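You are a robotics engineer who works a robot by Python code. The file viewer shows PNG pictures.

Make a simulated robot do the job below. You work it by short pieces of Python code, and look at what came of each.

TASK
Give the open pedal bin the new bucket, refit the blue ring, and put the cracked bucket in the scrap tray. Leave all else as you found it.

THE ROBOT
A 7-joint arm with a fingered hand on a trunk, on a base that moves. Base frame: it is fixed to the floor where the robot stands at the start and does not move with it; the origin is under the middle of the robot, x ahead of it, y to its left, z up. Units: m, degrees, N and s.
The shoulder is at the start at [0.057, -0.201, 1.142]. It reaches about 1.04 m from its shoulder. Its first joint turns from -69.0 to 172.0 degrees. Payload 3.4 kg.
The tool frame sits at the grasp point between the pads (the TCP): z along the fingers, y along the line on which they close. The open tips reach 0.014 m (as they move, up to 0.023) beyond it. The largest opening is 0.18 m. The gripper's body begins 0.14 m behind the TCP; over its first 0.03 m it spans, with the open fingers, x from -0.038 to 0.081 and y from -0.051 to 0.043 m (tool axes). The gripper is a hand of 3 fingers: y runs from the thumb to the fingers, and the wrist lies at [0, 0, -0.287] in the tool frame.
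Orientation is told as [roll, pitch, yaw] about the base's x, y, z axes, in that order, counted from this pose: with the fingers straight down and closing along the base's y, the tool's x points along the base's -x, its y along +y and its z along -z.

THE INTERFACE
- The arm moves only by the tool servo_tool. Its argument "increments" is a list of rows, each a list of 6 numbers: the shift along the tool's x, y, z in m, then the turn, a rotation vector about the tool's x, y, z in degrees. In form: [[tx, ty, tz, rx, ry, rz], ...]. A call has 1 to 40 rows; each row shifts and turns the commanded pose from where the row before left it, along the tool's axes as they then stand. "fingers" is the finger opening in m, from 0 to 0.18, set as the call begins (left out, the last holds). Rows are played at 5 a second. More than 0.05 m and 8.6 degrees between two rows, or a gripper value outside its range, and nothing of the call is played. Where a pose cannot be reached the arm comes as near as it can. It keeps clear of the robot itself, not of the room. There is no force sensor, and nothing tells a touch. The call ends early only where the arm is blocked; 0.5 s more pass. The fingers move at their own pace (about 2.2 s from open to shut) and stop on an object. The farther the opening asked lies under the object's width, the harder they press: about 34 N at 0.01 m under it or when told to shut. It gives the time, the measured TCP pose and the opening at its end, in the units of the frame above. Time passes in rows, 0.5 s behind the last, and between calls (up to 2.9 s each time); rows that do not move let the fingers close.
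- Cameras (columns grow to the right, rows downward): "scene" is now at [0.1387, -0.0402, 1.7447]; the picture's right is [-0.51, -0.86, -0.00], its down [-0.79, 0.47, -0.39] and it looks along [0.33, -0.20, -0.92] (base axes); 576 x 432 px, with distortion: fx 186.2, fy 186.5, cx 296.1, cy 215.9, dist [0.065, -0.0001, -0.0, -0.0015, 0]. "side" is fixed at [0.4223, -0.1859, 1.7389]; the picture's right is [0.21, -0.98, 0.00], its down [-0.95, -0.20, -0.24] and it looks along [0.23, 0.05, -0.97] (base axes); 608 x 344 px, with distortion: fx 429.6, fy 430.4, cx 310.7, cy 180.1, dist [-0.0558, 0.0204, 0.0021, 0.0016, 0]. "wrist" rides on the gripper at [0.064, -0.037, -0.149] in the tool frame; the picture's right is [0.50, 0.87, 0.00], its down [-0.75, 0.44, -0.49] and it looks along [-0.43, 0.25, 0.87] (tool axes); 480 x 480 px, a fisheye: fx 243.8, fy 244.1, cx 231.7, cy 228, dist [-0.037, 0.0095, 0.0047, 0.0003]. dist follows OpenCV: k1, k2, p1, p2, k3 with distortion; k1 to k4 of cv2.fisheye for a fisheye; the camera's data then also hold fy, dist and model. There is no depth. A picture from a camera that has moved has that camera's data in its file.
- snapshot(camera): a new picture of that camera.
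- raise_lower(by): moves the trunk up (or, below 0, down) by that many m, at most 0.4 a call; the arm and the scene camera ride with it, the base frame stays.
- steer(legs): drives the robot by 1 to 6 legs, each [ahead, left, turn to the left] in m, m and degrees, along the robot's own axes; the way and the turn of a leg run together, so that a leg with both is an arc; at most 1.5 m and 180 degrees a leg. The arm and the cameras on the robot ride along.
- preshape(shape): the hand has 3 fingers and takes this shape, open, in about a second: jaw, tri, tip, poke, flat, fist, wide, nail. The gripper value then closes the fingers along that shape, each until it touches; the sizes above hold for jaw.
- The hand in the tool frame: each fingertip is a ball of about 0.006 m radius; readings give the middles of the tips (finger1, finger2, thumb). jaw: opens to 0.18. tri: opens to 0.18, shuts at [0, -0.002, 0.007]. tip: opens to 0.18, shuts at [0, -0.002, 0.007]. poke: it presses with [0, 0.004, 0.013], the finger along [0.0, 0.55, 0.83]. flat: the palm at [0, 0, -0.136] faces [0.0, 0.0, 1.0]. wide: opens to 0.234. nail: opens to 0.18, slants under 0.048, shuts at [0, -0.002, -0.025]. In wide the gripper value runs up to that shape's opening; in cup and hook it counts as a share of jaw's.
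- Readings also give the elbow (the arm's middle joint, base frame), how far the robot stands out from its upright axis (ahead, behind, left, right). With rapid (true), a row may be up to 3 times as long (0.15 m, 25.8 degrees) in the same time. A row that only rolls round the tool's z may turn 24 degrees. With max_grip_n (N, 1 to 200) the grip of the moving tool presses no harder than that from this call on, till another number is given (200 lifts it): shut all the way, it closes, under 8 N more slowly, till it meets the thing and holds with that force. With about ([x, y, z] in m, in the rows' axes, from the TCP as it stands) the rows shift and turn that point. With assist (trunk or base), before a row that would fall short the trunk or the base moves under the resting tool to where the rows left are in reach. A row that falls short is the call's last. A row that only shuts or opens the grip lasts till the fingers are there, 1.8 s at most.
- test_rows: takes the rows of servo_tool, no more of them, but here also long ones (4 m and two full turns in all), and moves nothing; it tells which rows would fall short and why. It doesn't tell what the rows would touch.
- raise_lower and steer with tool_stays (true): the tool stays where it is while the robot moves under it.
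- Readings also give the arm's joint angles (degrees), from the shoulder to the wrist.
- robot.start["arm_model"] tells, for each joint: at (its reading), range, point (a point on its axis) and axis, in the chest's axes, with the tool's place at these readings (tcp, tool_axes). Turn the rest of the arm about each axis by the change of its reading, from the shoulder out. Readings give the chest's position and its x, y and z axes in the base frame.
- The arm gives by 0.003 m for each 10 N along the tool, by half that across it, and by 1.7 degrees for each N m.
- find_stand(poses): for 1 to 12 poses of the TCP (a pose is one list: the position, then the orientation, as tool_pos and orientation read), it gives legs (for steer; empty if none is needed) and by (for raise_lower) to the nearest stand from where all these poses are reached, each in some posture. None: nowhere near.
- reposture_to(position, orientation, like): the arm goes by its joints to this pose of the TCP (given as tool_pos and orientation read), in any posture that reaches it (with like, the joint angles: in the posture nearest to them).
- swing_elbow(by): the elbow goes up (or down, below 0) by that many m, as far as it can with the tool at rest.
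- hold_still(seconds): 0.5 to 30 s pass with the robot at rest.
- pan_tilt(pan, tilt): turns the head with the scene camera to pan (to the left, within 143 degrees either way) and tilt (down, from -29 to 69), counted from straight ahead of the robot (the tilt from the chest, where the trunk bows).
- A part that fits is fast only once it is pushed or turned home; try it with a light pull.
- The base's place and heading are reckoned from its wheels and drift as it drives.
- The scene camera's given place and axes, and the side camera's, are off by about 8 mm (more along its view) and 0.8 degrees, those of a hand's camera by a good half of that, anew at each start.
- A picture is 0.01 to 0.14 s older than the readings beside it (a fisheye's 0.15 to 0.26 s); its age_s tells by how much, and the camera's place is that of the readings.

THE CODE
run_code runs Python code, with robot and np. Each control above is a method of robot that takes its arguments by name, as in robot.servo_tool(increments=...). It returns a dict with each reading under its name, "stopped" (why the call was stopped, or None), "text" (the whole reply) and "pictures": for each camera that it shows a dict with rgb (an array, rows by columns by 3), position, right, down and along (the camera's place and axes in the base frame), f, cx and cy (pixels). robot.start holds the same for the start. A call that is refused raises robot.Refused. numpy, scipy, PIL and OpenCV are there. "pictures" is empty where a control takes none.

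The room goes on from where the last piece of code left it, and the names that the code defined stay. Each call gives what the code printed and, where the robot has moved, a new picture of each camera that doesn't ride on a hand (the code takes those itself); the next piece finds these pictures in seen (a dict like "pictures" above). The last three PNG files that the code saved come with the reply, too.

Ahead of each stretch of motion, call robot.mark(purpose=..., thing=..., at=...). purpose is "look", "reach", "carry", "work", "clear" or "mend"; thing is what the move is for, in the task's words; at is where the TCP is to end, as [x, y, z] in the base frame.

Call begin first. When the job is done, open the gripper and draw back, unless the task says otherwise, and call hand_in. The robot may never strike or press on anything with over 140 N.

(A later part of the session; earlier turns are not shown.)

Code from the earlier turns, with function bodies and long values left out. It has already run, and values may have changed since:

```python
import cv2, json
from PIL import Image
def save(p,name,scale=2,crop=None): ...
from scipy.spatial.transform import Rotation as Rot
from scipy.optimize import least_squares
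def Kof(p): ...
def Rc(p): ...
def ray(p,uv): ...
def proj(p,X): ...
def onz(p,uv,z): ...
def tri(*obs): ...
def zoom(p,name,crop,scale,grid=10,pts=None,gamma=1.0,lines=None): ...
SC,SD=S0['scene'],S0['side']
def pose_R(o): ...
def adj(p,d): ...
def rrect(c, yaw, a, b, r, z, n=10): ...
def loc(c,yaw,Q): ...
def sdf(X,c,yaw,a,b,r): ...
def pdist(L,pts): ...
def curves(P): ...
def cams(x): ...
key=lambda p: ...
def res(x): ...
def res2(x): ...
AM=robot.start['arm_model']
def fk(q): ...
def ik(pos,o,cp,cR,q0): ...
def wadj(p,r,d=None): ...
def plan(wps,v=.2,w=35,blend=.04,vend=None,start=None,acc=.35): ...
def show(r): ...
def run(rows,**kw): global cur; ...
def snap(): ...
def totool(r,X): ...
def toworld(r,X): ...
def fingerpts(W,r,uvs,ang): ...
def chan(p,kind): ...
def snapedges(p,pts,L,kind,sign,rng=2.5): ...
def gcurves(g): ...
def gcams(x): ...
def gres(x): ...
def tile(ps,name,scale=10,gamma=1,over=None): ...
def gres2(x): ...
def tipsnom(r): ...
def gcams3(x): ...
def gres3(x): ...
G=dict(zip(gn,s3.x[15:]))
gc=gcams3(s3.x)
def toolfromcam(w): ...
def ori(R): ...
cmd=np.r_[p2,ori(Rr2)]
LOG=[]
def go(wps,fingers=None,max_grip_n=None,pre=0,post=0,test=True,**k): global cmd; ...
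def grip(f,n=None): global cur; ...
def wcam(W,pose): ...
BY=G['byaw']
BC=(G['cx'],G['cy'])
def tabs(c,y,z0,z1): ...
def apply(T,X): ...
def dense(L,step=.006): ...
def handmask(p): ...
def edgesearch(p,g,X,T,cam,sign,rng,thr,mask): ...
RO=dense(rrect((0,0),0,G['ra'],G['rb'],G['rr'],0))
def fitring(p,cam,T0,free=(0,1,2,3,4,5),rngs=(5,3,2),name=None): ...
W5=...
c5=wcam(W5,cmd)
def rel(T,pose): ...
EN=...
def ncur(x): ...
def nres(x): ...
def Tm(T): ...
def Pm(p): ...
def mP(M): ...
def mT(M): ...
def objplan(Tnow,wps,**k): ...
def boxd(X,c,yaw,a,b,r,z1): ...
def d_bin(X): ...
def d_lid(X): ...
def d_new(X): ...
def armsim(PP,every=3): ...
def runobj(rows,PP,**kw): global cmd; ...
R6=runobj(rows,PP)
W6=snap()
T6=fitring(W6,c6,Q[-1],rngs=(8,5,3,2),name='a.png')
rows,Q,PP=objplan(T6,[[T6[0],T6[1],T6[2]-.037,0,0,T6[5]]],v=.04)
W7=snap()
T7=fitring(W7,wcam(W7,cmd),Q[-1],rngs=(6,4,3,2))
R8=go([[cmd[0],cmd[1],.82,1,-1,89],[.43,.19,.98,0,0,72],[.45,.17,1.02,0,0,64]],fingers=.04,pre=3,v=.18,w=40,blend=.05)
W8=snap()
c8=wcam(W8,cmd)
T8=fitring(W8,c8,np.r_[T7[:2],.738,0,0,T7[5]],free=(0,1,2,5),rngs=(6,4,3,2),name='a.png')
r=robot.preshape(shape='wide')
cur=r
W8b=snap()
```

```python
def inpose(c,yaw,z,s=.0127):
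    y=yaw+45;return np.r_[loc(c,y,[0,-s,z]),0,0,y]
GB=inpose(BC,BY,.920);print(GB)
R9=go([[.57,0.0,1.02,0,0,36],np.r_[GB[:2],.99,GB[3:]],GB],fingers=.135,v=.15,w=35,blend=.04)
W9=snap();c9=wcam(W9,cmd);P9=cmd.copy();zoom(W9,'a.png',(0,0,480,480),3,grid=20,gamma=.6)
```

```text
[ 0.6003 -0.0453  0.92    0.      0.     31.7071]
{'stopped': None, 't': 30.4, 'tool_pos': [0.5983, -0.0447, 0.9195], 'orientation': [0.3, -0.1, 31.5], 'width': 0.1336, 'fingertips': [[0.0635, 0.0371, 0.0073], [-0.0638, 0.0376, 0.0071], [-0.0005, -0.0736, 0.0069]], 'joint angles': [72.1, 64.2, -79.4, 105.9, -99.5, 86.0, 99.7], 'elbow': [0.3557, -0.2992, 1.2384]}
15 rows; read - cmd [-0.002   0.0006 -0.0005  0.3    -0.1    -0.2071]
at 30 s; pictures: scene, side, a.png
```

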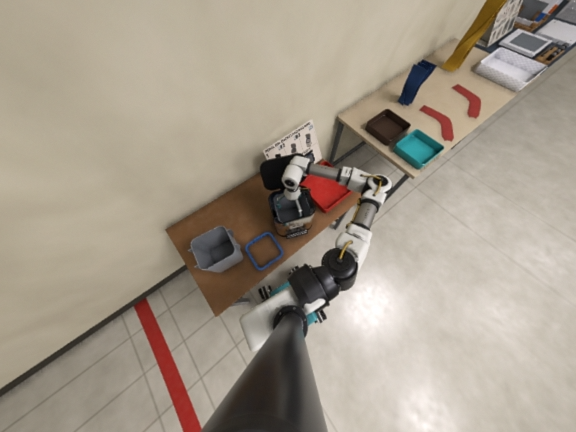

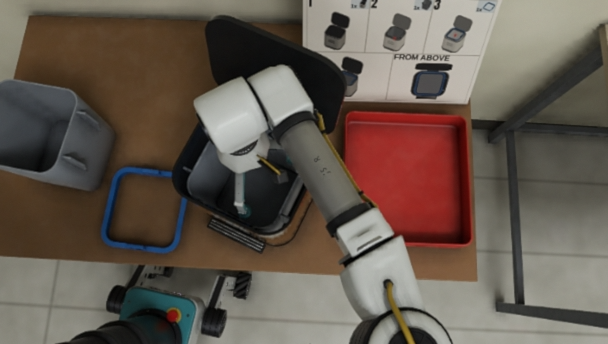

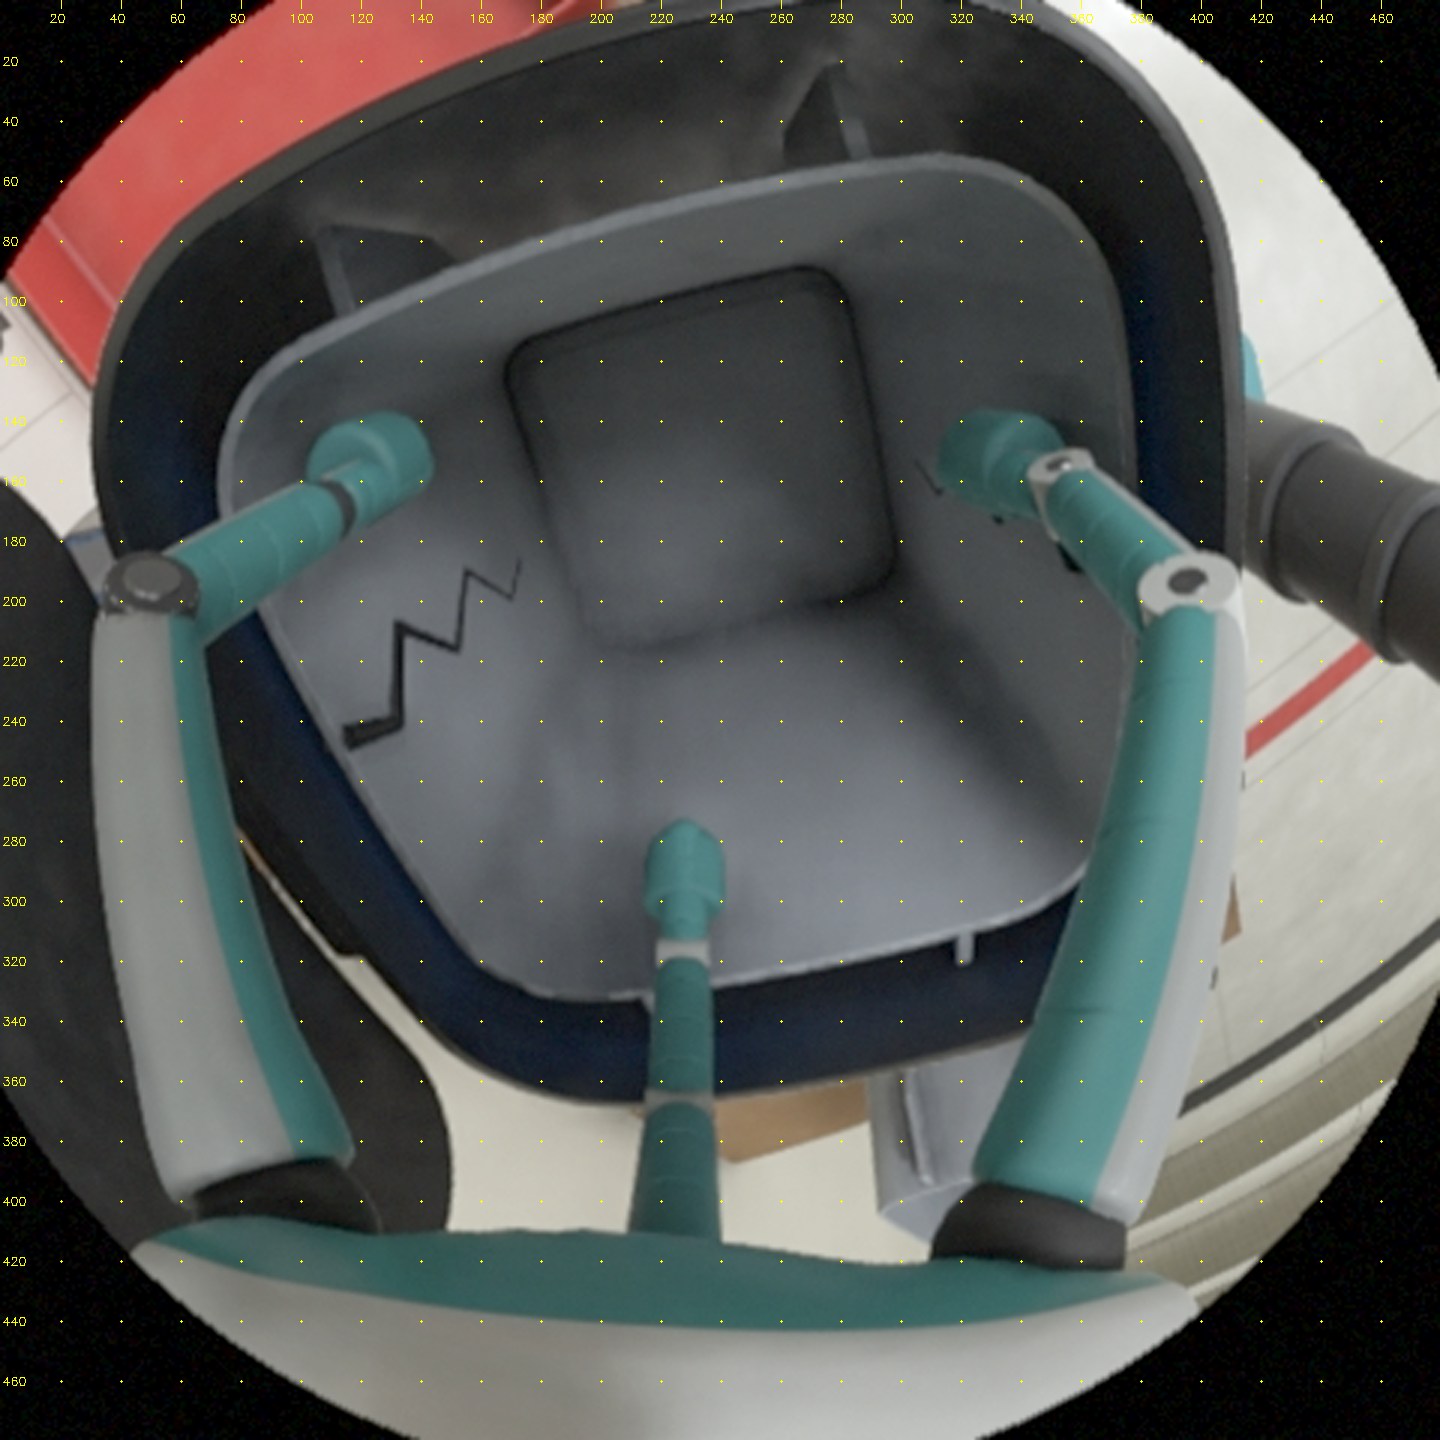

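```python
SD9=seen['side']
def handmask2(p):
    m=handmask(p).astype(np.uint8)
    cv2.fillPoly(m,[np.array(a,np.int32) for a in ([(22,180),(75,175),(125,400),(40,420)],[(365,175),(425,180),(415,420),(315,400)],[(205,270),(250,270),(250,420),(205,420)],[(0,395),(480,395),(480,480),(0,480)])],1)
    return m>0
def fitcurve(p,cam,X,T0,kind='gray',sign=-1,free=(0,1,2,3,4,5),rngs=(8,5,3,2),thr=2,mask=None,sel=None,quiet=False):
    g=chan(p,kind);T=np.array(T0,float);free=list(free)
    for rng in rngs:
        o=[a for a in edgesearch(p,g,X,T,cam,sign,rng,thr,mask) if sel is None or sel[a[0]]]
        Y=X[[a[0] for a in o]];q=np.array([a[1] for a in o]);n=np.array([a[2] for a in o])
        def f(y):
            U=T.copy();U[free]=y;return ((proj(cam,apply(U,Y))-q)*n).sum(1)
        s=least_squares(f,T[free],loss='cauchy',f_scale=.5,x_scale=np.array([.01,.01,.01,1,1,1])[free]);T[free]=s.x
    if not quiet: print(T,'n',len(q),'med',np.median(np.abs(s.fun)).round(2))
    return T,q
BINO=dense(rrect((0,0),0,G['A'],G['B'],G['R'],0));TBIN=np.array([BC[0],BC[1],G['Zb'],0,0,BY])
m9=handmask2(W9)
Tb9,qb=fitcurve(W9,c9,BINO,TBIN,sign=1,mask=m9,free=(0,1,2,5))
Tb5,_=fitcurve(W5,c5,BINO,TBIN,sign=1,mask=handmask2(W5),free=(0,1,2,5))
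BKO=dense(rrect((0,0),0,.0895,.091,.033,0))
Tk9,qk=fitcurve(W9,c9,BKO,[BC[0],BC[1],.945,0,0,BY],mask=m9,free=(0,1,2,5))
Tk5,qk5=fitcurve(W5,c5,BKO,[BC[0],BC[1],.945,0,0,BY],mask=handmask2(W5)|(cv2.dilate((chan(W5,'blue')>40).astype(np.uint8),np.ones((7,7)))>0),free=(0,1,2,5),rngs=(4,3,2))
cl=lambda Y:np.vstack([Y,Y[:1]])
zoom(W9,'a.png',(0,0,480,400),3,grid=0,gamma=.6,pts=np.vstack([qb,qk]),lines=[proj(c9,apply(Tb9,cl(BINO))),proj(c9,apply(Tk9,cl(BKO)))])
```

```text
[  0.5939  -0.036    0.9701   0.       0.     -13.3855] n 57 med 0.39
[  0.5925  -0.0343   0.9656   0.       0.     -13.32  ] n 61 med 0.17
[  0.5936  -0.0383   0.9491   0.       0.     -13.3313] n 78 med 0.2
[  0.5915  -0.0347   0.9529   0.       0.     -12.9548] n 42 med 0.04
at 30 s; pictures: a.png
```

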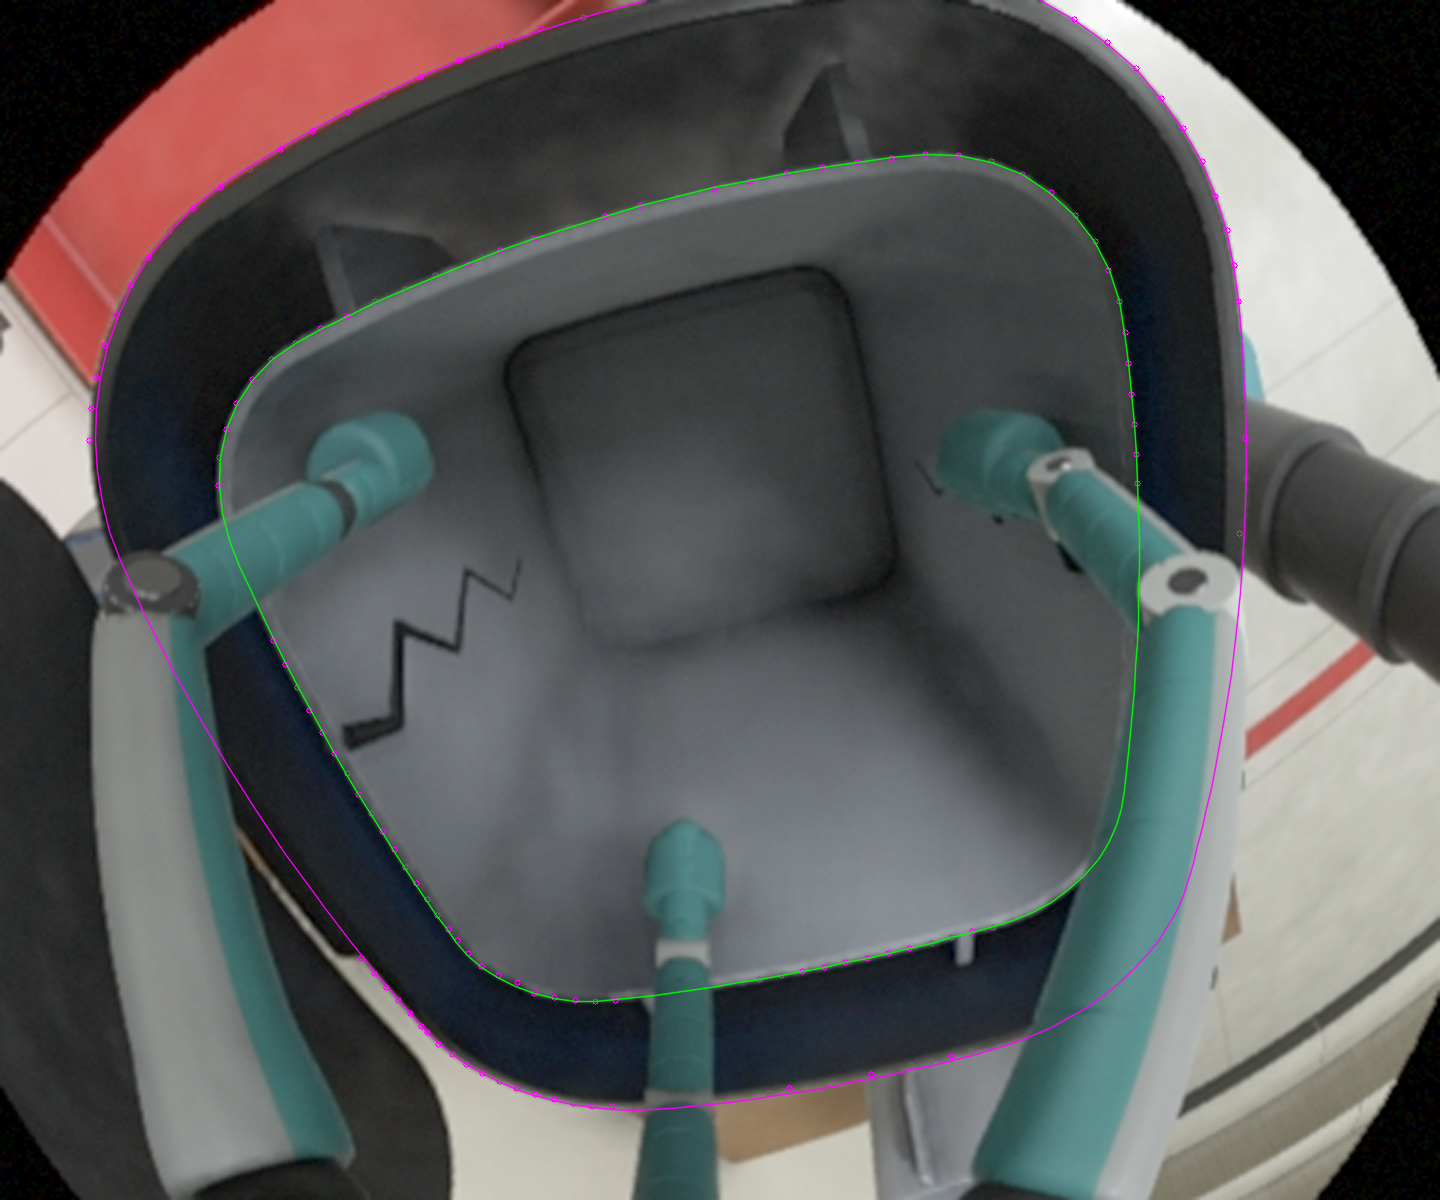

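```python
robot.mark(purpose='reach',thing='cracked bucket',at=[float(x) for x in cmd[:3]])
R10=grip(0.205)
W10=snap();c10=wcam(W10,cmd);m10=handmask2(W10)
Tk10,_=fitcurve(W10,c10,BKO,Tk9,mask=m10);Tb10,_=fitcurve(W10,c10,BINO,Tb9,sign=1,mask=m10,free=(0,1,2,5))
zoom(W10,'a.png',(0,0,480,480),2,grid=0,gamma=.6)
```

```text
{'stopped': None, 't': 35.6, 'tool_pos': [0.5975, -0.044, 0.9187], 'orientation': [0.3, -0.1, 31.6], 'width': 0.1642, 'fingertips': [[0.08, 0.0469, 0.0065], [-0.0813, 0.0463, 0.0055], [0.0, -0.0937, 0.0051]], 'joint angles': [72.0, 64.3, -79.5, 106.1, -99.6, 85.9, 99.8], 'elbow': [0.3547, -0.2994, 1.237]}
read - cmd [-0.0028  0.0013 -0.0013  0.3    -0.1    -0.1071]
[  0.5922  -0.0364   0.9517  -0.2079   0.1466 -13.5425] n 74 med 0.18
[  0.5944  -0.0355   0.9731   0.       0.     -12.6735] n 51 med 0.27
at 36 s; pictures: scene, side, a.png
```

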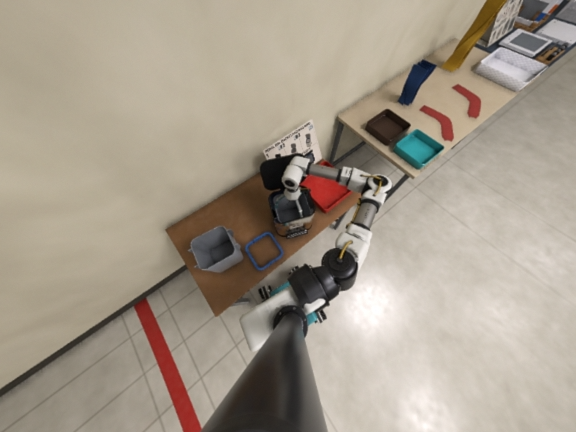

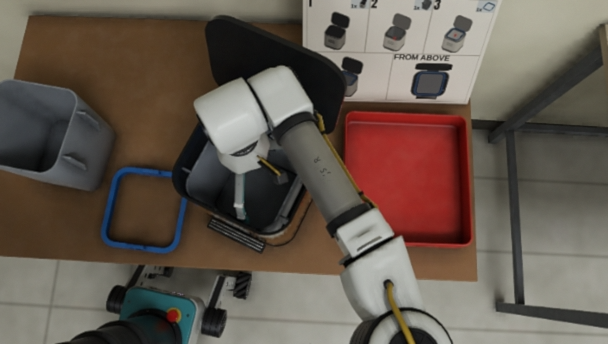

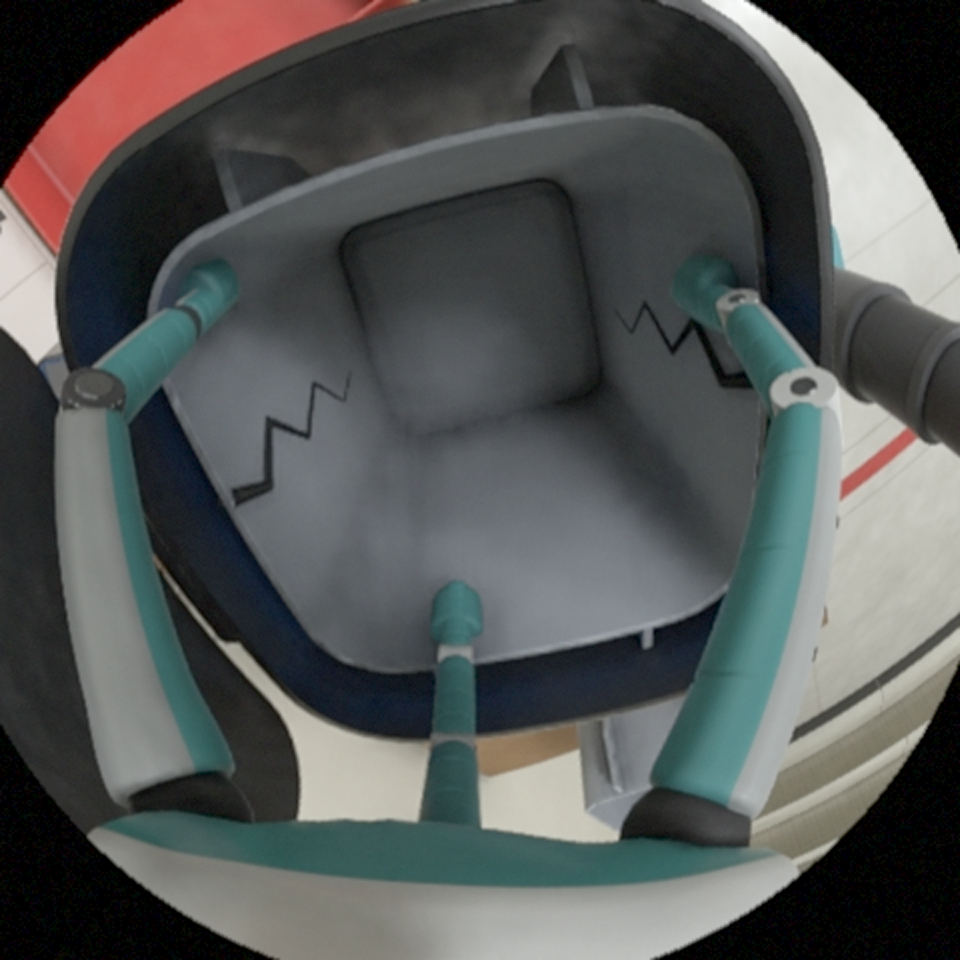

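```python
GB=cmd.copy();up=GB+[0,0,.05,0,0,0]
robot.mark(purpose='work',thing='cracked bucket',at=[float(x) for x in up[:3]])
R11=go([up],v=.04)
W11=snap();c11=wcam(W11,cmd);m11=handmask2(W11)
Tk11,_=fitcurve(W11,c11,BKO,Tk10+[0,0,.05,0,0,0],mask=m11,sign=0,rngs=(4,3,2))
zoom(W11,'a.png',(0,0,480,480),2,grid=0,gamma=.6,lines=[proj(c11,apply(Tk11,cl(BKO))),proj(c11,apply(Tb9,cl(BINO)))])
```

```text
{'stopped': None, 't': 39.0, 'tool_pos': [0.6016, -0.0452, 0.9687], 'orientation': [0.3, -0.1, 31.6], 'width': 0.1636, 'fingertips': [[0.0804, 0.0456, 0.0053], [-0.0801, 0.0462, 0.0056], [0.0, -0.0937, 0.0051]], 'joint angles': [75.8, 64.6, -76.7, 106.9, -96.3, 91.4, 99.9], 'elbow': [0.3555, -0.3012, 1.2532]}
7 rows; read - cmd [ 0.0013  0.0001 -0.0013  0.3    -0.1    -0.1071]
[  0.5922  -0.0372   1.0018  -0.1452   0.4327 -13.4116] n 70 med 0.19
at 40 s; pictures: scene, side, a.png
```

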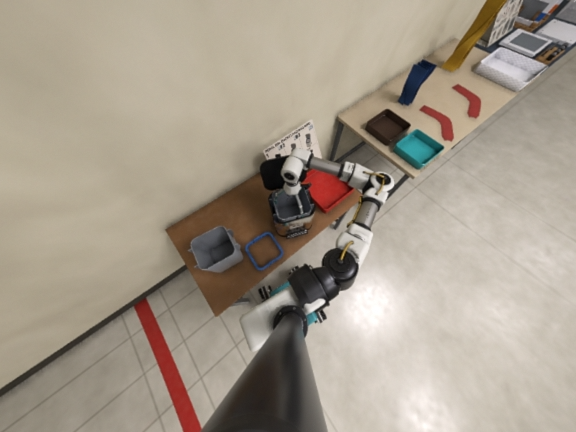

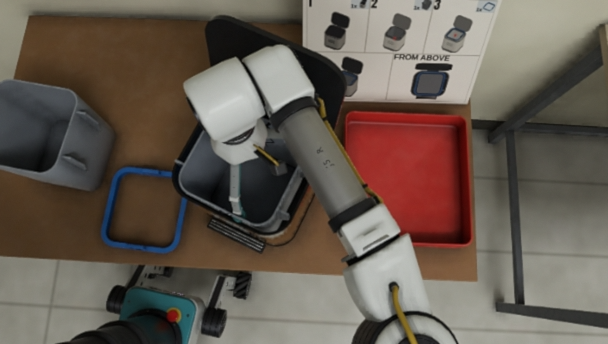

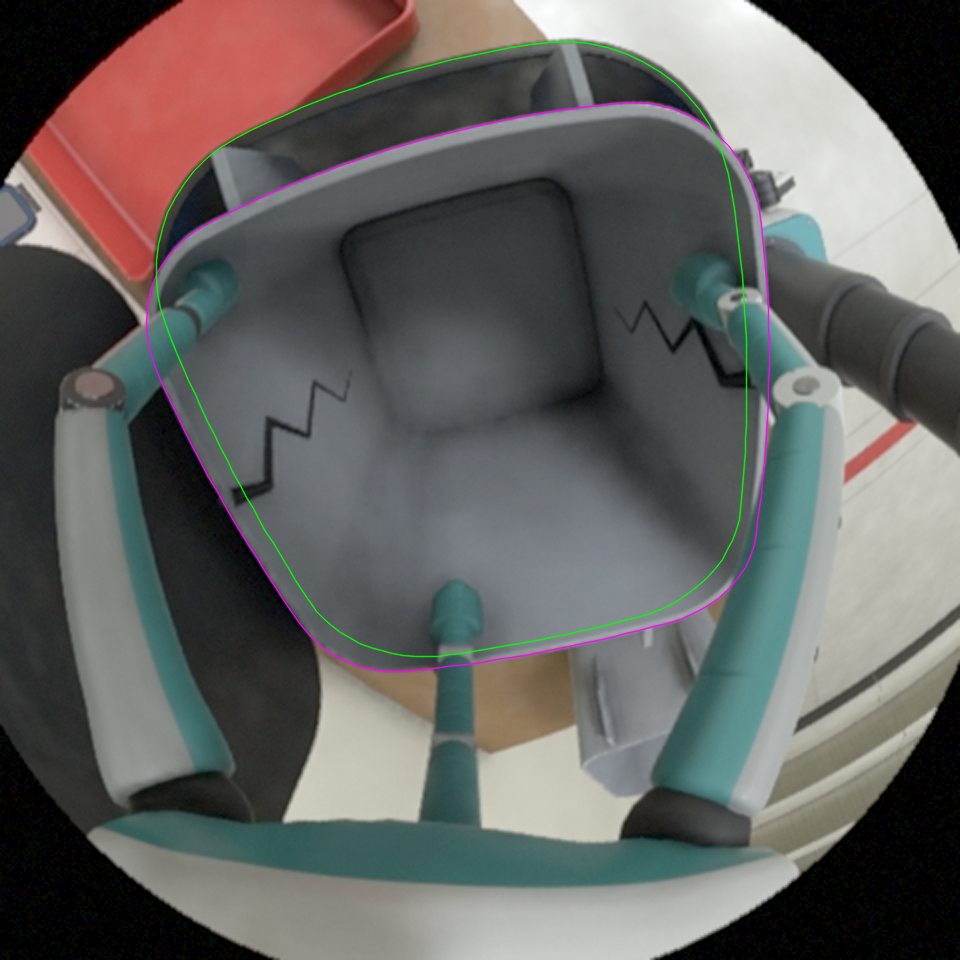

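```python
# lid outline from the pictures so far
lidW1=[(160,243),(175,256),(183,280),(177,303),(168,333),(158,357),(135,369),(115,365),(35,316),(10,295),(0,275),(0,252),(20,228)]
lidSD=[(206,32),(209,70),(222,92),(245,105),(320,134),(333,128),(341,100),(345,80),(333,62),(300,46),(260,30),(225,15.5),(210,20)]
lidSC=[(194,156),(200,148),(220,144),(242,140),(253,147),(257,162),(204,176),(214,185.5)]
def lidc(x,dx=0):
    L=rrect((0,0),0,x[3],G['B'],G['R'],0);a=np.radians(x[2])
    return loc(BC,BY,np.c_[x[0]+dx+(L[:,0]+x[3])*np.sin(a),L[:,1],x[1]+(L[:,0]+x[3])*np.cos(a)])
sl=least_squares(lambda x:np.r_[pdist(proj(gc['W1'],lidc(x)),lidW1),pdist(proj(gc['SD'],lidc(x)),lidSD)],[.11,.975,8,.1],loss='soft_l1',x_scale=[.01,.01,1,.01]);print(sl.x,np.round(sl.fun,1))
LID=np.vstack([dense(lidc(np.r_[sl.x],d),.01) for d in(-.005,.01)])
LID=np.vstack([LID.mean(0)+(LID-LID.mean(0))*k for k in(1,.8,.6,.4,.2)]);print('lid top',LID[:,2].max())
def links(q,cp,cR):
    R=np.eye(3);t=np.zeros(3);pts=[];ax=[]
    for i in range(7):
        a=np.array(AM['axis'][i]);a=a/np.linalg.norm(a);p=np.array(AM['point'][i]);pts.append(cR@(R@p+t)+cp);ax.append(cR@R@a)
        Ri=Rot.from_rotvec(a*np.radians(q[i]-AM['at'][i])).as_matrix();t=t+R@(p-Ri@p);R=R@Ri
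    e=pts[4]+ax[4]*((pts[5]-pts[4])@ax[4]);s=pts[4]+ax[4]*((pts[3]-pts[4])@ax[4])
    return np.vstack([np.linspace(pts[3],s,4),np.linspace(s,e,16),np.linspace(e,pts[5],4),np.linspace(pts[5],pts[5]+ax[6]*.14,6)]),pts
def armsim(PP,every=3,q0=None):
    cp=np.array(cur['chest position']);cR=np.array(cur['chest axes']).T;q=np.array(cur['joint angles'] if q0 is None else q0,float)
    for k,p in enumerate(PP):
        for it in range(6):
            def e(q):
                a,R,_=fk(q);return np.r_[cR.T@(p[:3]-cp)-a,.3*Rot.from_matrix(cR.T@pose_R(p[3:])@R.T).as_rotvec()]
            e0=e(q);J=np.array([(e0-e(q+np.eye(7)[i]*.01))/.01 for i in range(7)]).T
            q=q+np.linalg.pinv(J,rcond=1e-3)@e0
        X,pts=links(q,cp,cR);D=np.linalg.norm(X[:,None]-LID,axis=2).min(1)
        if k%every==0 or k==len(PP)-1: print(k,p[:3],np.round(q),pts[3].round(2),'lid %.3f at %d'%(D.min(),D.argmin()))
    return q
def bucketpts(T):
    L=[dense(rrect((0,0),0,.092-.008*k,.0936-.008*k,.034-.008*k,-.222*k),.01) for k in np.linspace(0,1,8)]
    L.append(np.array([[sx*.047,sy*.115,-z] for sx in(1,-1) for sy in(1,-1) for z in np.arange(.005,.1,.01)]))
    return apply(T,np.vstack(L))
HB=np.array([.5935,-.035,.9955,0,0,BY])   # bucket rim centre now, in the commanded frame
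for park in ([.80,.235,BY],[.815,.29,0]):
    wps=[[HB[0],HB[1],1.235,0,0,BY],list(loc(BC,BY,[-.005,.30,1.235]))+[0,0,park[2]],[park[0],park[1],1.2,0,0,park[2]],[park[0],park[1],.97,0,0,park[2]]]
    rows,Q,PP=objplan(HB,wps,v=.16,blend=[.025,.06,.05]);print(park,len(rows),robot.test_rows(increments=rows[:40])['text'].split('\n')[0])
    armsim(np.vstack([PP,PP[-1]-[0,0,.03,0,0,0]]),4)
    print([ (round(np.linalg.norm(bucketpts(q)[:,None]-LID,axis=2).min(),3),round(d_new(bucketpts(q)),3),round(d_bin(bucketpts(q)),3)) for q in Q[6::2]])
```

```text
[ 0.1018  0.9825 16.7012  0.0995] [ 0.4  0.6 -0.1  0.1  2.4  2.6  0.  -1.6 -0.2 -0.1  0.   1.5 -0.9  0.2
  1.1 -0.1 -0.7 -1.3  0.5 -0.1  1.5  1.3  0.1 -0.7  0.3 -0.3]
lid top 1.173143676536764
[0.8, 0.235, np.float64(-13.292882884793753)] 30 every row is in reach
0 [ 0.6003 -0.0453  0.97  ] [ 76.  65. -77. 106. -96.  91.  99.] [ 0.35 -0.3   1.25] lid 0.124 at 19
4 [ 0.6003 -0.0453  1.0694] [ 84.  64. -72. 106. -90. 102. 100.] [ 0.36 -0.3   1.28] lid 0.151 at 29
8 [ 0.6008 -0.0434  1.1965] [ 96.  59. -68.  99. -83. 116. 100.] [ 0.39 -0.28  1.33] lid 0.224 at 29
12 [0.6269 0.0759 1.2095] [ 98.  42. -70.  94. -82. 115. 112.] [ 0.47 -0.2   1.34] lid 0.238 at 29
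16 [0.6546 0.2002 1.2094] [ 99.  25. -72.  83. -84. 112. 119.] [ 0.52 -0.1   1.36] lid 0.261 at 3
20 [0.7601 0.2325 1.186 ] [100.  13. -76.  56. -91. 108. 102.] [ 0.54 -0.03  1.36] lid 0.256 at 8
24 [0.8068 0.2247 1.082 ] [ 93.  11. -80.  49. -96.  99.  95.] [ 0.55 -0.01  1.31] lid 0.185 at 11
28 [0.8068 0.2247 0.9651] [ 84.  12. -83.  50. -99.  90.  96.] [ 0.55 -0.02  1.25] lid 0.109 at 12
31 [0.8068 0.2247 0.9145] [  80.   11.  -84.   48. -100.   86.   95.] [ 0.54 -0.01  1.23] lid 0.081 at 13
[(np.float64(0.018), np.float64(0.261), np.float64(-0.035)), (np.float64(0.02), np.float64(0.268), np.float64(0.029)), (np.float64(0.022), np.float64(0.219), np.float64(0.042)), (np.float64(0.023), np.float64(0.164), np.float64(0.042)), (np.float64(0.026), np.float64(0.119), np.float64(0.042)), (np.float64(0.064), np.float64(0.087), np.float64(0.061)), (np.float64(0.088), np.float64(0.076), np.float64(0.098)), (np.float64(0.07), np.float64(0.067), np.float64(0.101)), (np.float64(0.079), np.float64(0.069), np.float64(0.104)), (np.float64(0.076), np.float64(0.067), np.float64(0.09)), (np.float64(0.076), np.float64(0.065), np.float64(0.08)), (np.float64(0.084), np.float64(0.063), np.float64(0.08)), (np.float64(0.092), np.float64(0.062), np.float64(0.08))]
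[0.815, 0.29, 0] 31 every row is in reach
0 [ 0.6003 -0.0453  0.97  ] [ 76.  65. -77. 106. -96.  91.  99.] [ 0.35 -0.3   1.25] lid 0.124 at 19
4 [ 0.6003 -0.0453  1.0691] [ 84.  64. -72. 106. -90. 102. 100.] [ 0.36 -0.3   1.28] lid 0.151 at 29
8 [ 0.6007 -0.0436  1.1959] [ 96.  59. -68.  99. -83. 115. 100.] [ 0.39 -0.28  1.33] lid 0.223 at 29
12 [0.6271 0.0733 1.2095] [ 98.  42. -69.  94. -83. 115. 107.] [ 0.47 -0.21  1.34] lid 0.238 at 29
16 [0.6547 0.1957 1.2095] [ 99.  25. -72.  83. -85. 112. 107.] [ 0.52 -0.1   1.36] lid 0.260 at 3
20 [0.7471 0.2662 1.1916] [100.  10. -76.  56. -91. 108.  92.] [ 0.54 -0.    1.37] lid 0.263 at 7
24 [0.824  0.2816 1.1133] [ 96.  -0. -80.  32. -96. 100.  77.] [0.55 0.07 1.34] lid 0.229 at 9
28 [0.824  0.2816 0.9877] [ 87.   1. -82.  36. -99.  91.  79.] [0.55 0.05 1.27] lid 0.154 at 11
32 [0.824  0.2816 0.9145] [  81.    0.  -84.   33. -100.   85.   78.] [0.55 0.06 1.24] lid 0.123 at 12
[(np.float64(0.018), np.float64(0.261), np.float64(-0.035)), (np.float64(0.02), np.float64(0.268), np.float64(0.028)), (np.float64(0.022), np.float64(0.222), np.float64(0.042)), (np.float64(0.02), np.float64(0.17), np.float64(0.042)), (np.float64(0.02), np.float64(0.125), np.float64(0.042)), (np.float64(0.064), np.float64(0.09), np.float64(0.05)), (np.float64(0.095), np.float64(0.079), np.float64(0.091)), (np.float64(0.112), np.float64(0.066), np.float64(0.118)), (np.float64(0.118), np.float64(0.057), np.float64(0.143)), (np.float64(0.123), np.float64(0.049), np.float64(0.152)), (np.float64(0.123), np.float64(0.047), np.float64(0.137)), (np.float64(0.125), np.float64(0.045), np.float64(0.137)), (np.float64(0.134), np.float64(0.044), np.float64(0.137))]
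at 43 s; pictures: scene, side
```

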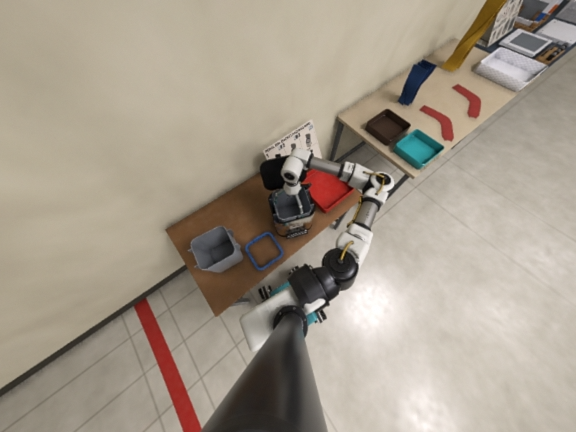

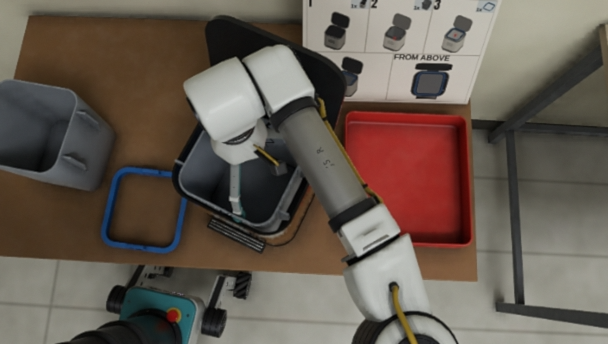

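```python
zoom(W8b,'a.png',(70,205,210,360),8,gamma=.8)
BK=dense(rrect((0,0),0,.092,.0936,.034,0))
c8b=wcam(W8b,np.r_[R8['tool_pos'],.4,-.3,63.7])
pts8=[(82.3,283),(87,277.5),(100,278),(130,280.5),(160,284),(175,290),(184,303),(188,325),(190.5,342),(185,350),(160,348),(130,343.5),(112,339),(101,325),(90,303)]
EN2=[(c,p) for n,c,p in EN if n=='new']+[(c8b,pts8)]
def nres2(x): return np.concatenate([pdist(proj(c,rrect(x[:2],x[2],.092*x[4],.0936*x[4],.034*x[4],x[3])),p) for c,p in EN2])
s=least_squares(nres2,[.593,.43,1.5,.935,1],loss='soft_l1',x_scale=[.01,.01,1,.01,.1]);print(s.x,np.round(s.fun,1))
s=least_squares(lambda x:nres2(np.r_[x,1]),[.593,.43,1.5,.935],loss='soft_l1',x_scale=[.01,.01,1,.01]);print(s.x,s.cost)
print(fitcurve(W8b,c8b,BK,[s.x[0],s.x[1],s.x[3],0,0,s.x[2]],sign=0,free=(0,1,2,5),rngs=(3,2))[0])
```

```text
[0.5935 0.435  1.6274 0.9293 0.981 ] [-1.  -0.4 -0.2 -0.7  0.   1.8 -0.3 -0.5 -1.  -1.1 -2.1 -2.7 -1.1  0.1
  1.   0.  -0.5 -0.5 -0.4  0.4 -0.2  1.3  1.8  1.6  0.6  0.5 -0.3  0.4
  0.8  1.   0.2 -0.3 -0.3  0.8 -0.3 -0.8  0.2  0.2 -0.2 -0.1 -0.2  0.8
  0.1 -0.7 -0.6  0.1 -0.2  1.1  0.2  0.1  0.9 -0.1 -0.4]
[0.5947 0.4401 1.3913 0.9263] 16.36482262714139
[0.5982 0.4442 0.9246 0.     0.     1.0646] n 107 med 0.22
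[0.5982 0.4442 0.9246 0.     0.     1.0646]
at 43 s; pictures: a.png
```

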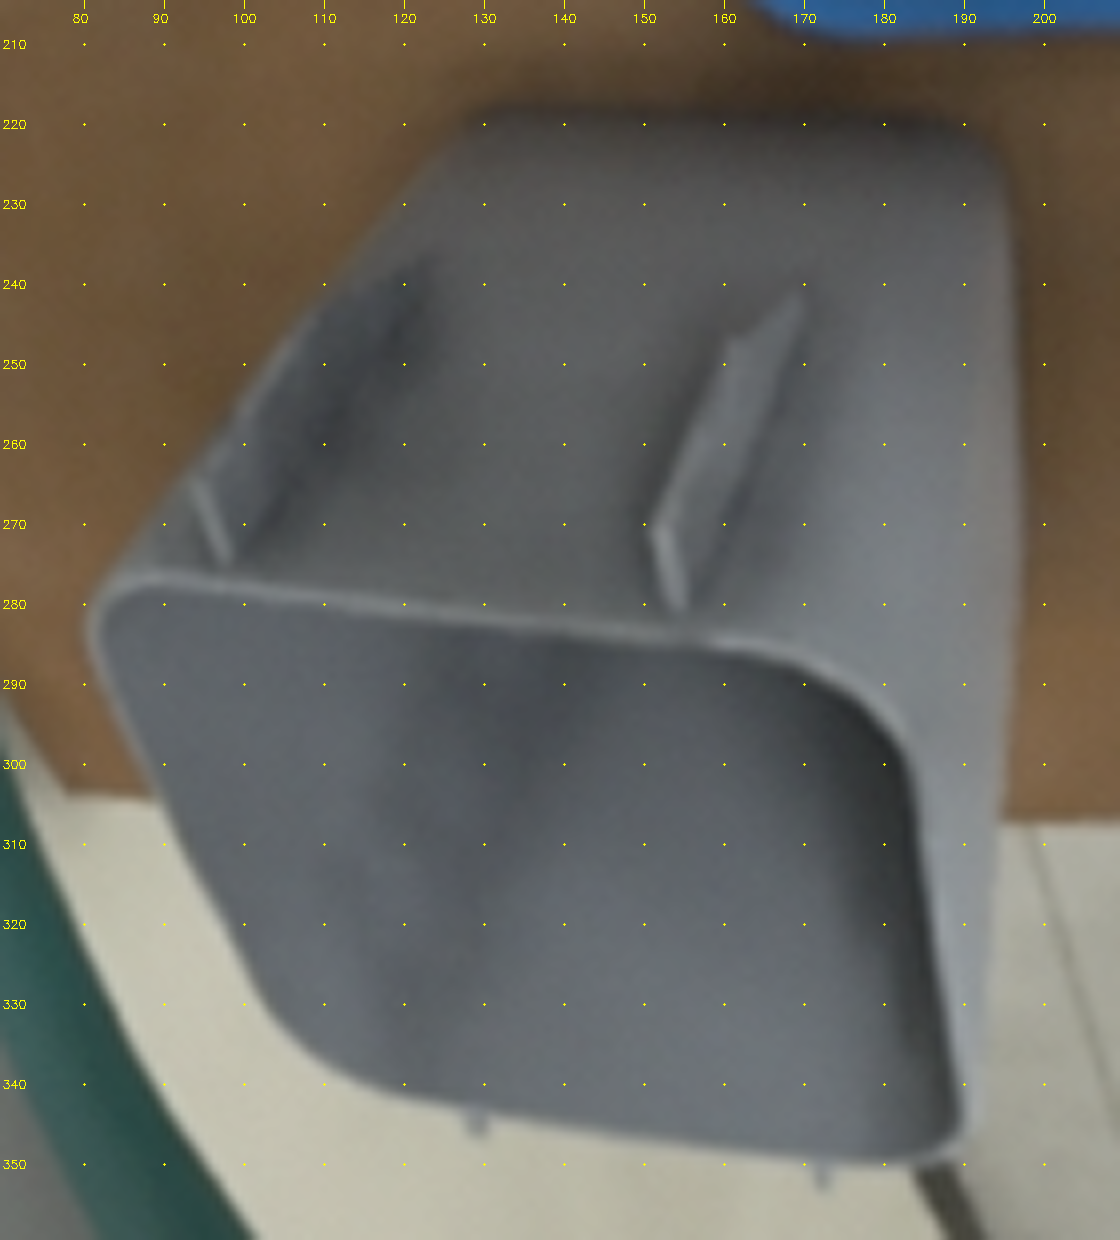

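```python
BK=dense(rrect((0,0),0,.0903,.0918,.0333,0))
HB,_=fitcurve(W11,c11,BK,Tk11,mask=m11,sign=0,rngs=(3,2),free=(0,1,2,5));HB[3:5]=0
print(rel(HB,cmd))
def bucketpts(T):
    L=[dense(rrect((0,0),0,.0903-.008*k,.0918-.008*k,.0333-.008*k,-.21*k),.01) for k in np.linspace(0,1,8)]
    L.append(np.array([[sx*.047,sy*.114,-z] for sx in(1,-1) for sy in(1,-1) for z in np.arange(.005,.1,.01)]))
    return apply(T,np.vstack(L))
park=[.805,.262,-10]
wps=[[HB[0],HB[1],1.228,0,0,HB[5]],list(loc(BC,BY,[-.012,.30,1.228]))+[0,0,park[2]],[park[0],park[1],1.19,0,0,park[2]],[park[0],park[1],.929,0,0,park[2]]]
rows,Q,PP=objplan(HB,wps,v=.16,blend=[.025,.06,.05],acc=.2,vend=.005);print(len(rows),np.round(np.array(rows)[-6:,2],4))
armsim(PP,8)
print(min(np.linalg.norm(bucketpts(q)[:,None]-LID,axis=2).min() for q in Q[5:]),min(d_new(bucketpts(q)) for q in Q))
robot.mark(purpose='carry',thing='cracked bucket',at=[float(x) for x in PP[-1][:3]])
R12=runobj(rows,PP)
W12=snap();c12=wcam(W12,cmd);m12=handmask2(W12)
Tk12,_=fitcurve(W12,c12,BK,Q[-1],mask=m12,sign=0,rngs=(5,3,2));print(rel(Tk12,cmd)[0])
zoom(W12,'a.png',(0,0,480,480),2,grid=0,gamma=.7,lines=[proj(c12,apply(Tk12,cl(BK)))])
```

```text
[  0.5924  -0.0367   1.0008  -0.1452   0.4327 -13.4123] n 72 med 0.19
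(array([ 0.0022,  0.0115, -0.0308]), array([[-0.7056, -0.7086,  0.    ],
       [-0.7086,  0.7056,  0.    ],
       [ 0.    ,  0.    , -1.    ]]))
34 [0.0259 0.0214 0.0169 0.0123 0.0078 0.0033]
0 [ 0.6003 -0.0453  0.97  ] [ 76.  65. -77. 106. -96.  91.  99.] [ 0.35 -0.3   1.25] lid 0.124 at 19
8 [ 0.6003 -0.0453  1.1699] [ 93.  60. -69. 101. -84. 113. 100.] [ 0.38 -0.29  1.32] lid 0.204 at 29
16 [0.6454 0.1815 1.1972] [ 98.  28. -72.  87. -84. 112. 116.] [ 0.52 -0.12  1.35] lid 0.258 at 3
24 [0.8134 0.2539 1.1093] [ 95.   6. -79.  41. -95. 101.  90.] [0.55 0.02 1.33] lid 0.213 at 10
32 [0.8134 0.2539 0.9093] [  80.    6.  -84.   42. -101.   86.   90.] [0.55 0.02 1.23] lid 0.097 at 12
34 [0.8134 0.2539 0.8982] [  80.    6.  -84.   41. -101.   85.   90.] [0.54 0.02 1.22] lid 0.093 at 12
0.012802523518994701 0.05074497857207935
{'stopped': None, 't': 51.1, 'tool_pos': [0.8135, 0.2539, 0.9045], 'orientation': [-0.1, -0.2, 34.7], 'width': 0.1628, 'fingertips': [[0.0807, 0.0466, 0.0052], [-0.0815, 0.0472, 0.0053], [0.0002, -0.0927, 0.0061]], 'joint angles': [85.4, 6.7, -97.6, 43.1, -87.9, 80.2, 92.0], 'elbow': [0.5505, 0.0202, 1.2526]}
34 rows; read - cmd [ 0.0001  0.      0.0063 -0.1    -0.2    -0.4195]
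[ 0.8049  0.2625  0.929   0.1058  0.8612 -9.9429] n 71 med 0.2
[ 0.002   0.012  -0.0308]
at 52 s; pictures: scene, side, a.png
```

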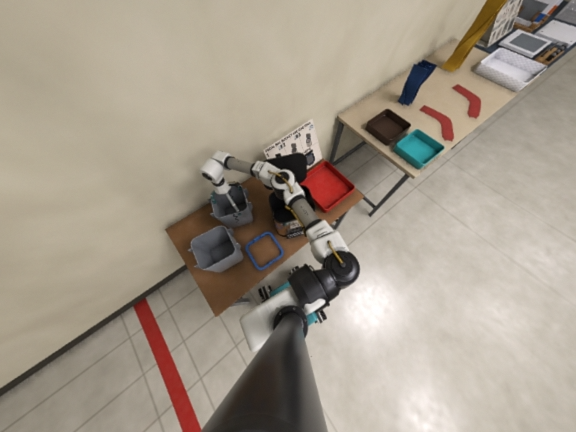

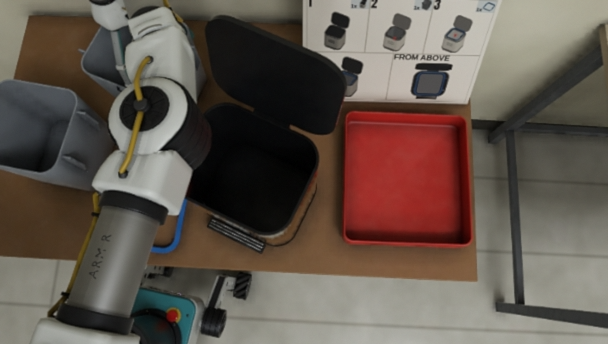

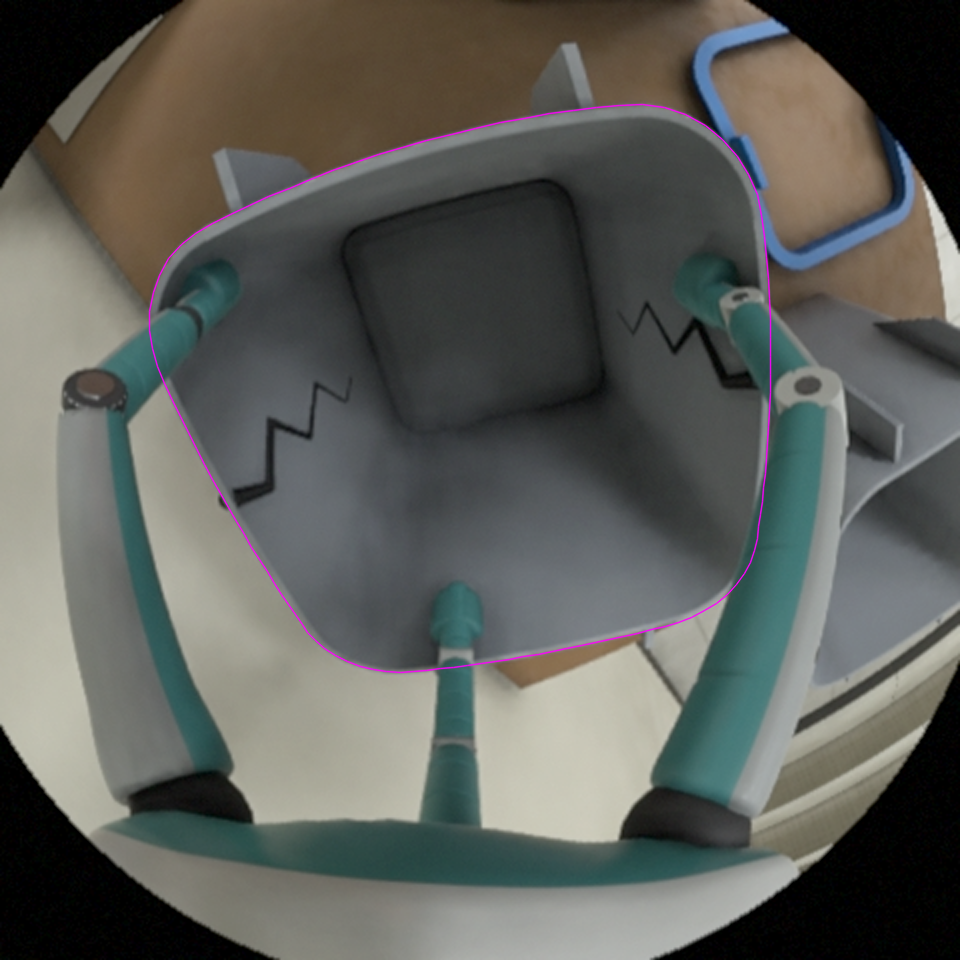

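```python
SD12=seen['side']
a=np.hstack([SD['rgb'][0:270,160:360],SD12['rgb'][0:270,160:360]]);Image.fromarray(cv2.resize((255*(a/255.)**.55).astype(np.uint8),None,fx=4,fy=4,interpolation=cv2.INTER_CUBIC)).save('a.png')
pm=np.r_[R12['tool_pos'],R12['orientation']]
print(toolfromcam(wadj(W12,R12))[0])
c=wcam(W12,pm)
zoom(W12,'b.png',(320,0,480,360),4,grid=0,gamma=.7,lines=[proj(c,apply(T8,cl(RO))),proj(c,rrect((.5935,.435),1.6,.0903,.0918,.0333,.929)),proj(c,rrect((.5935,.435),1.6,.0903,.0918,.0333,.935))])
zoom(seen['scene'],'c.png',(180,135,330,280),8,grid=0,gamma=.7)
q=np.array(R12['joint angles']);X,_=links(q,np.array(R12['chest position']),np.array(R12['chest axes']).T);print(np.linalg.norm(X[:,None]-LID,axis=2).min(1))
print(np.array(R12['chest position'])+np.array(R12['chest axes']).T@fk(q)[0])
```

```text
[0.8154 0.2531 0.9037]
[0.2256 0.218  0.2106 0.2031 0.2031 0.1878 0.1724 0.1573 0.1427 0.1295
 0.1185 0.1104 0.1066 0.1072 0.1129 0.1227 0.1356 0.1501 0.1663 0.1841
 0.1841 0.1953 0.208  0.2216 0.2216 0.2158 0.2126 0.2122 0.2121 0.2122]
[0.8103 0.2567 0.9063]
at 52 s; pictures: a.png, b.png, c.png
```

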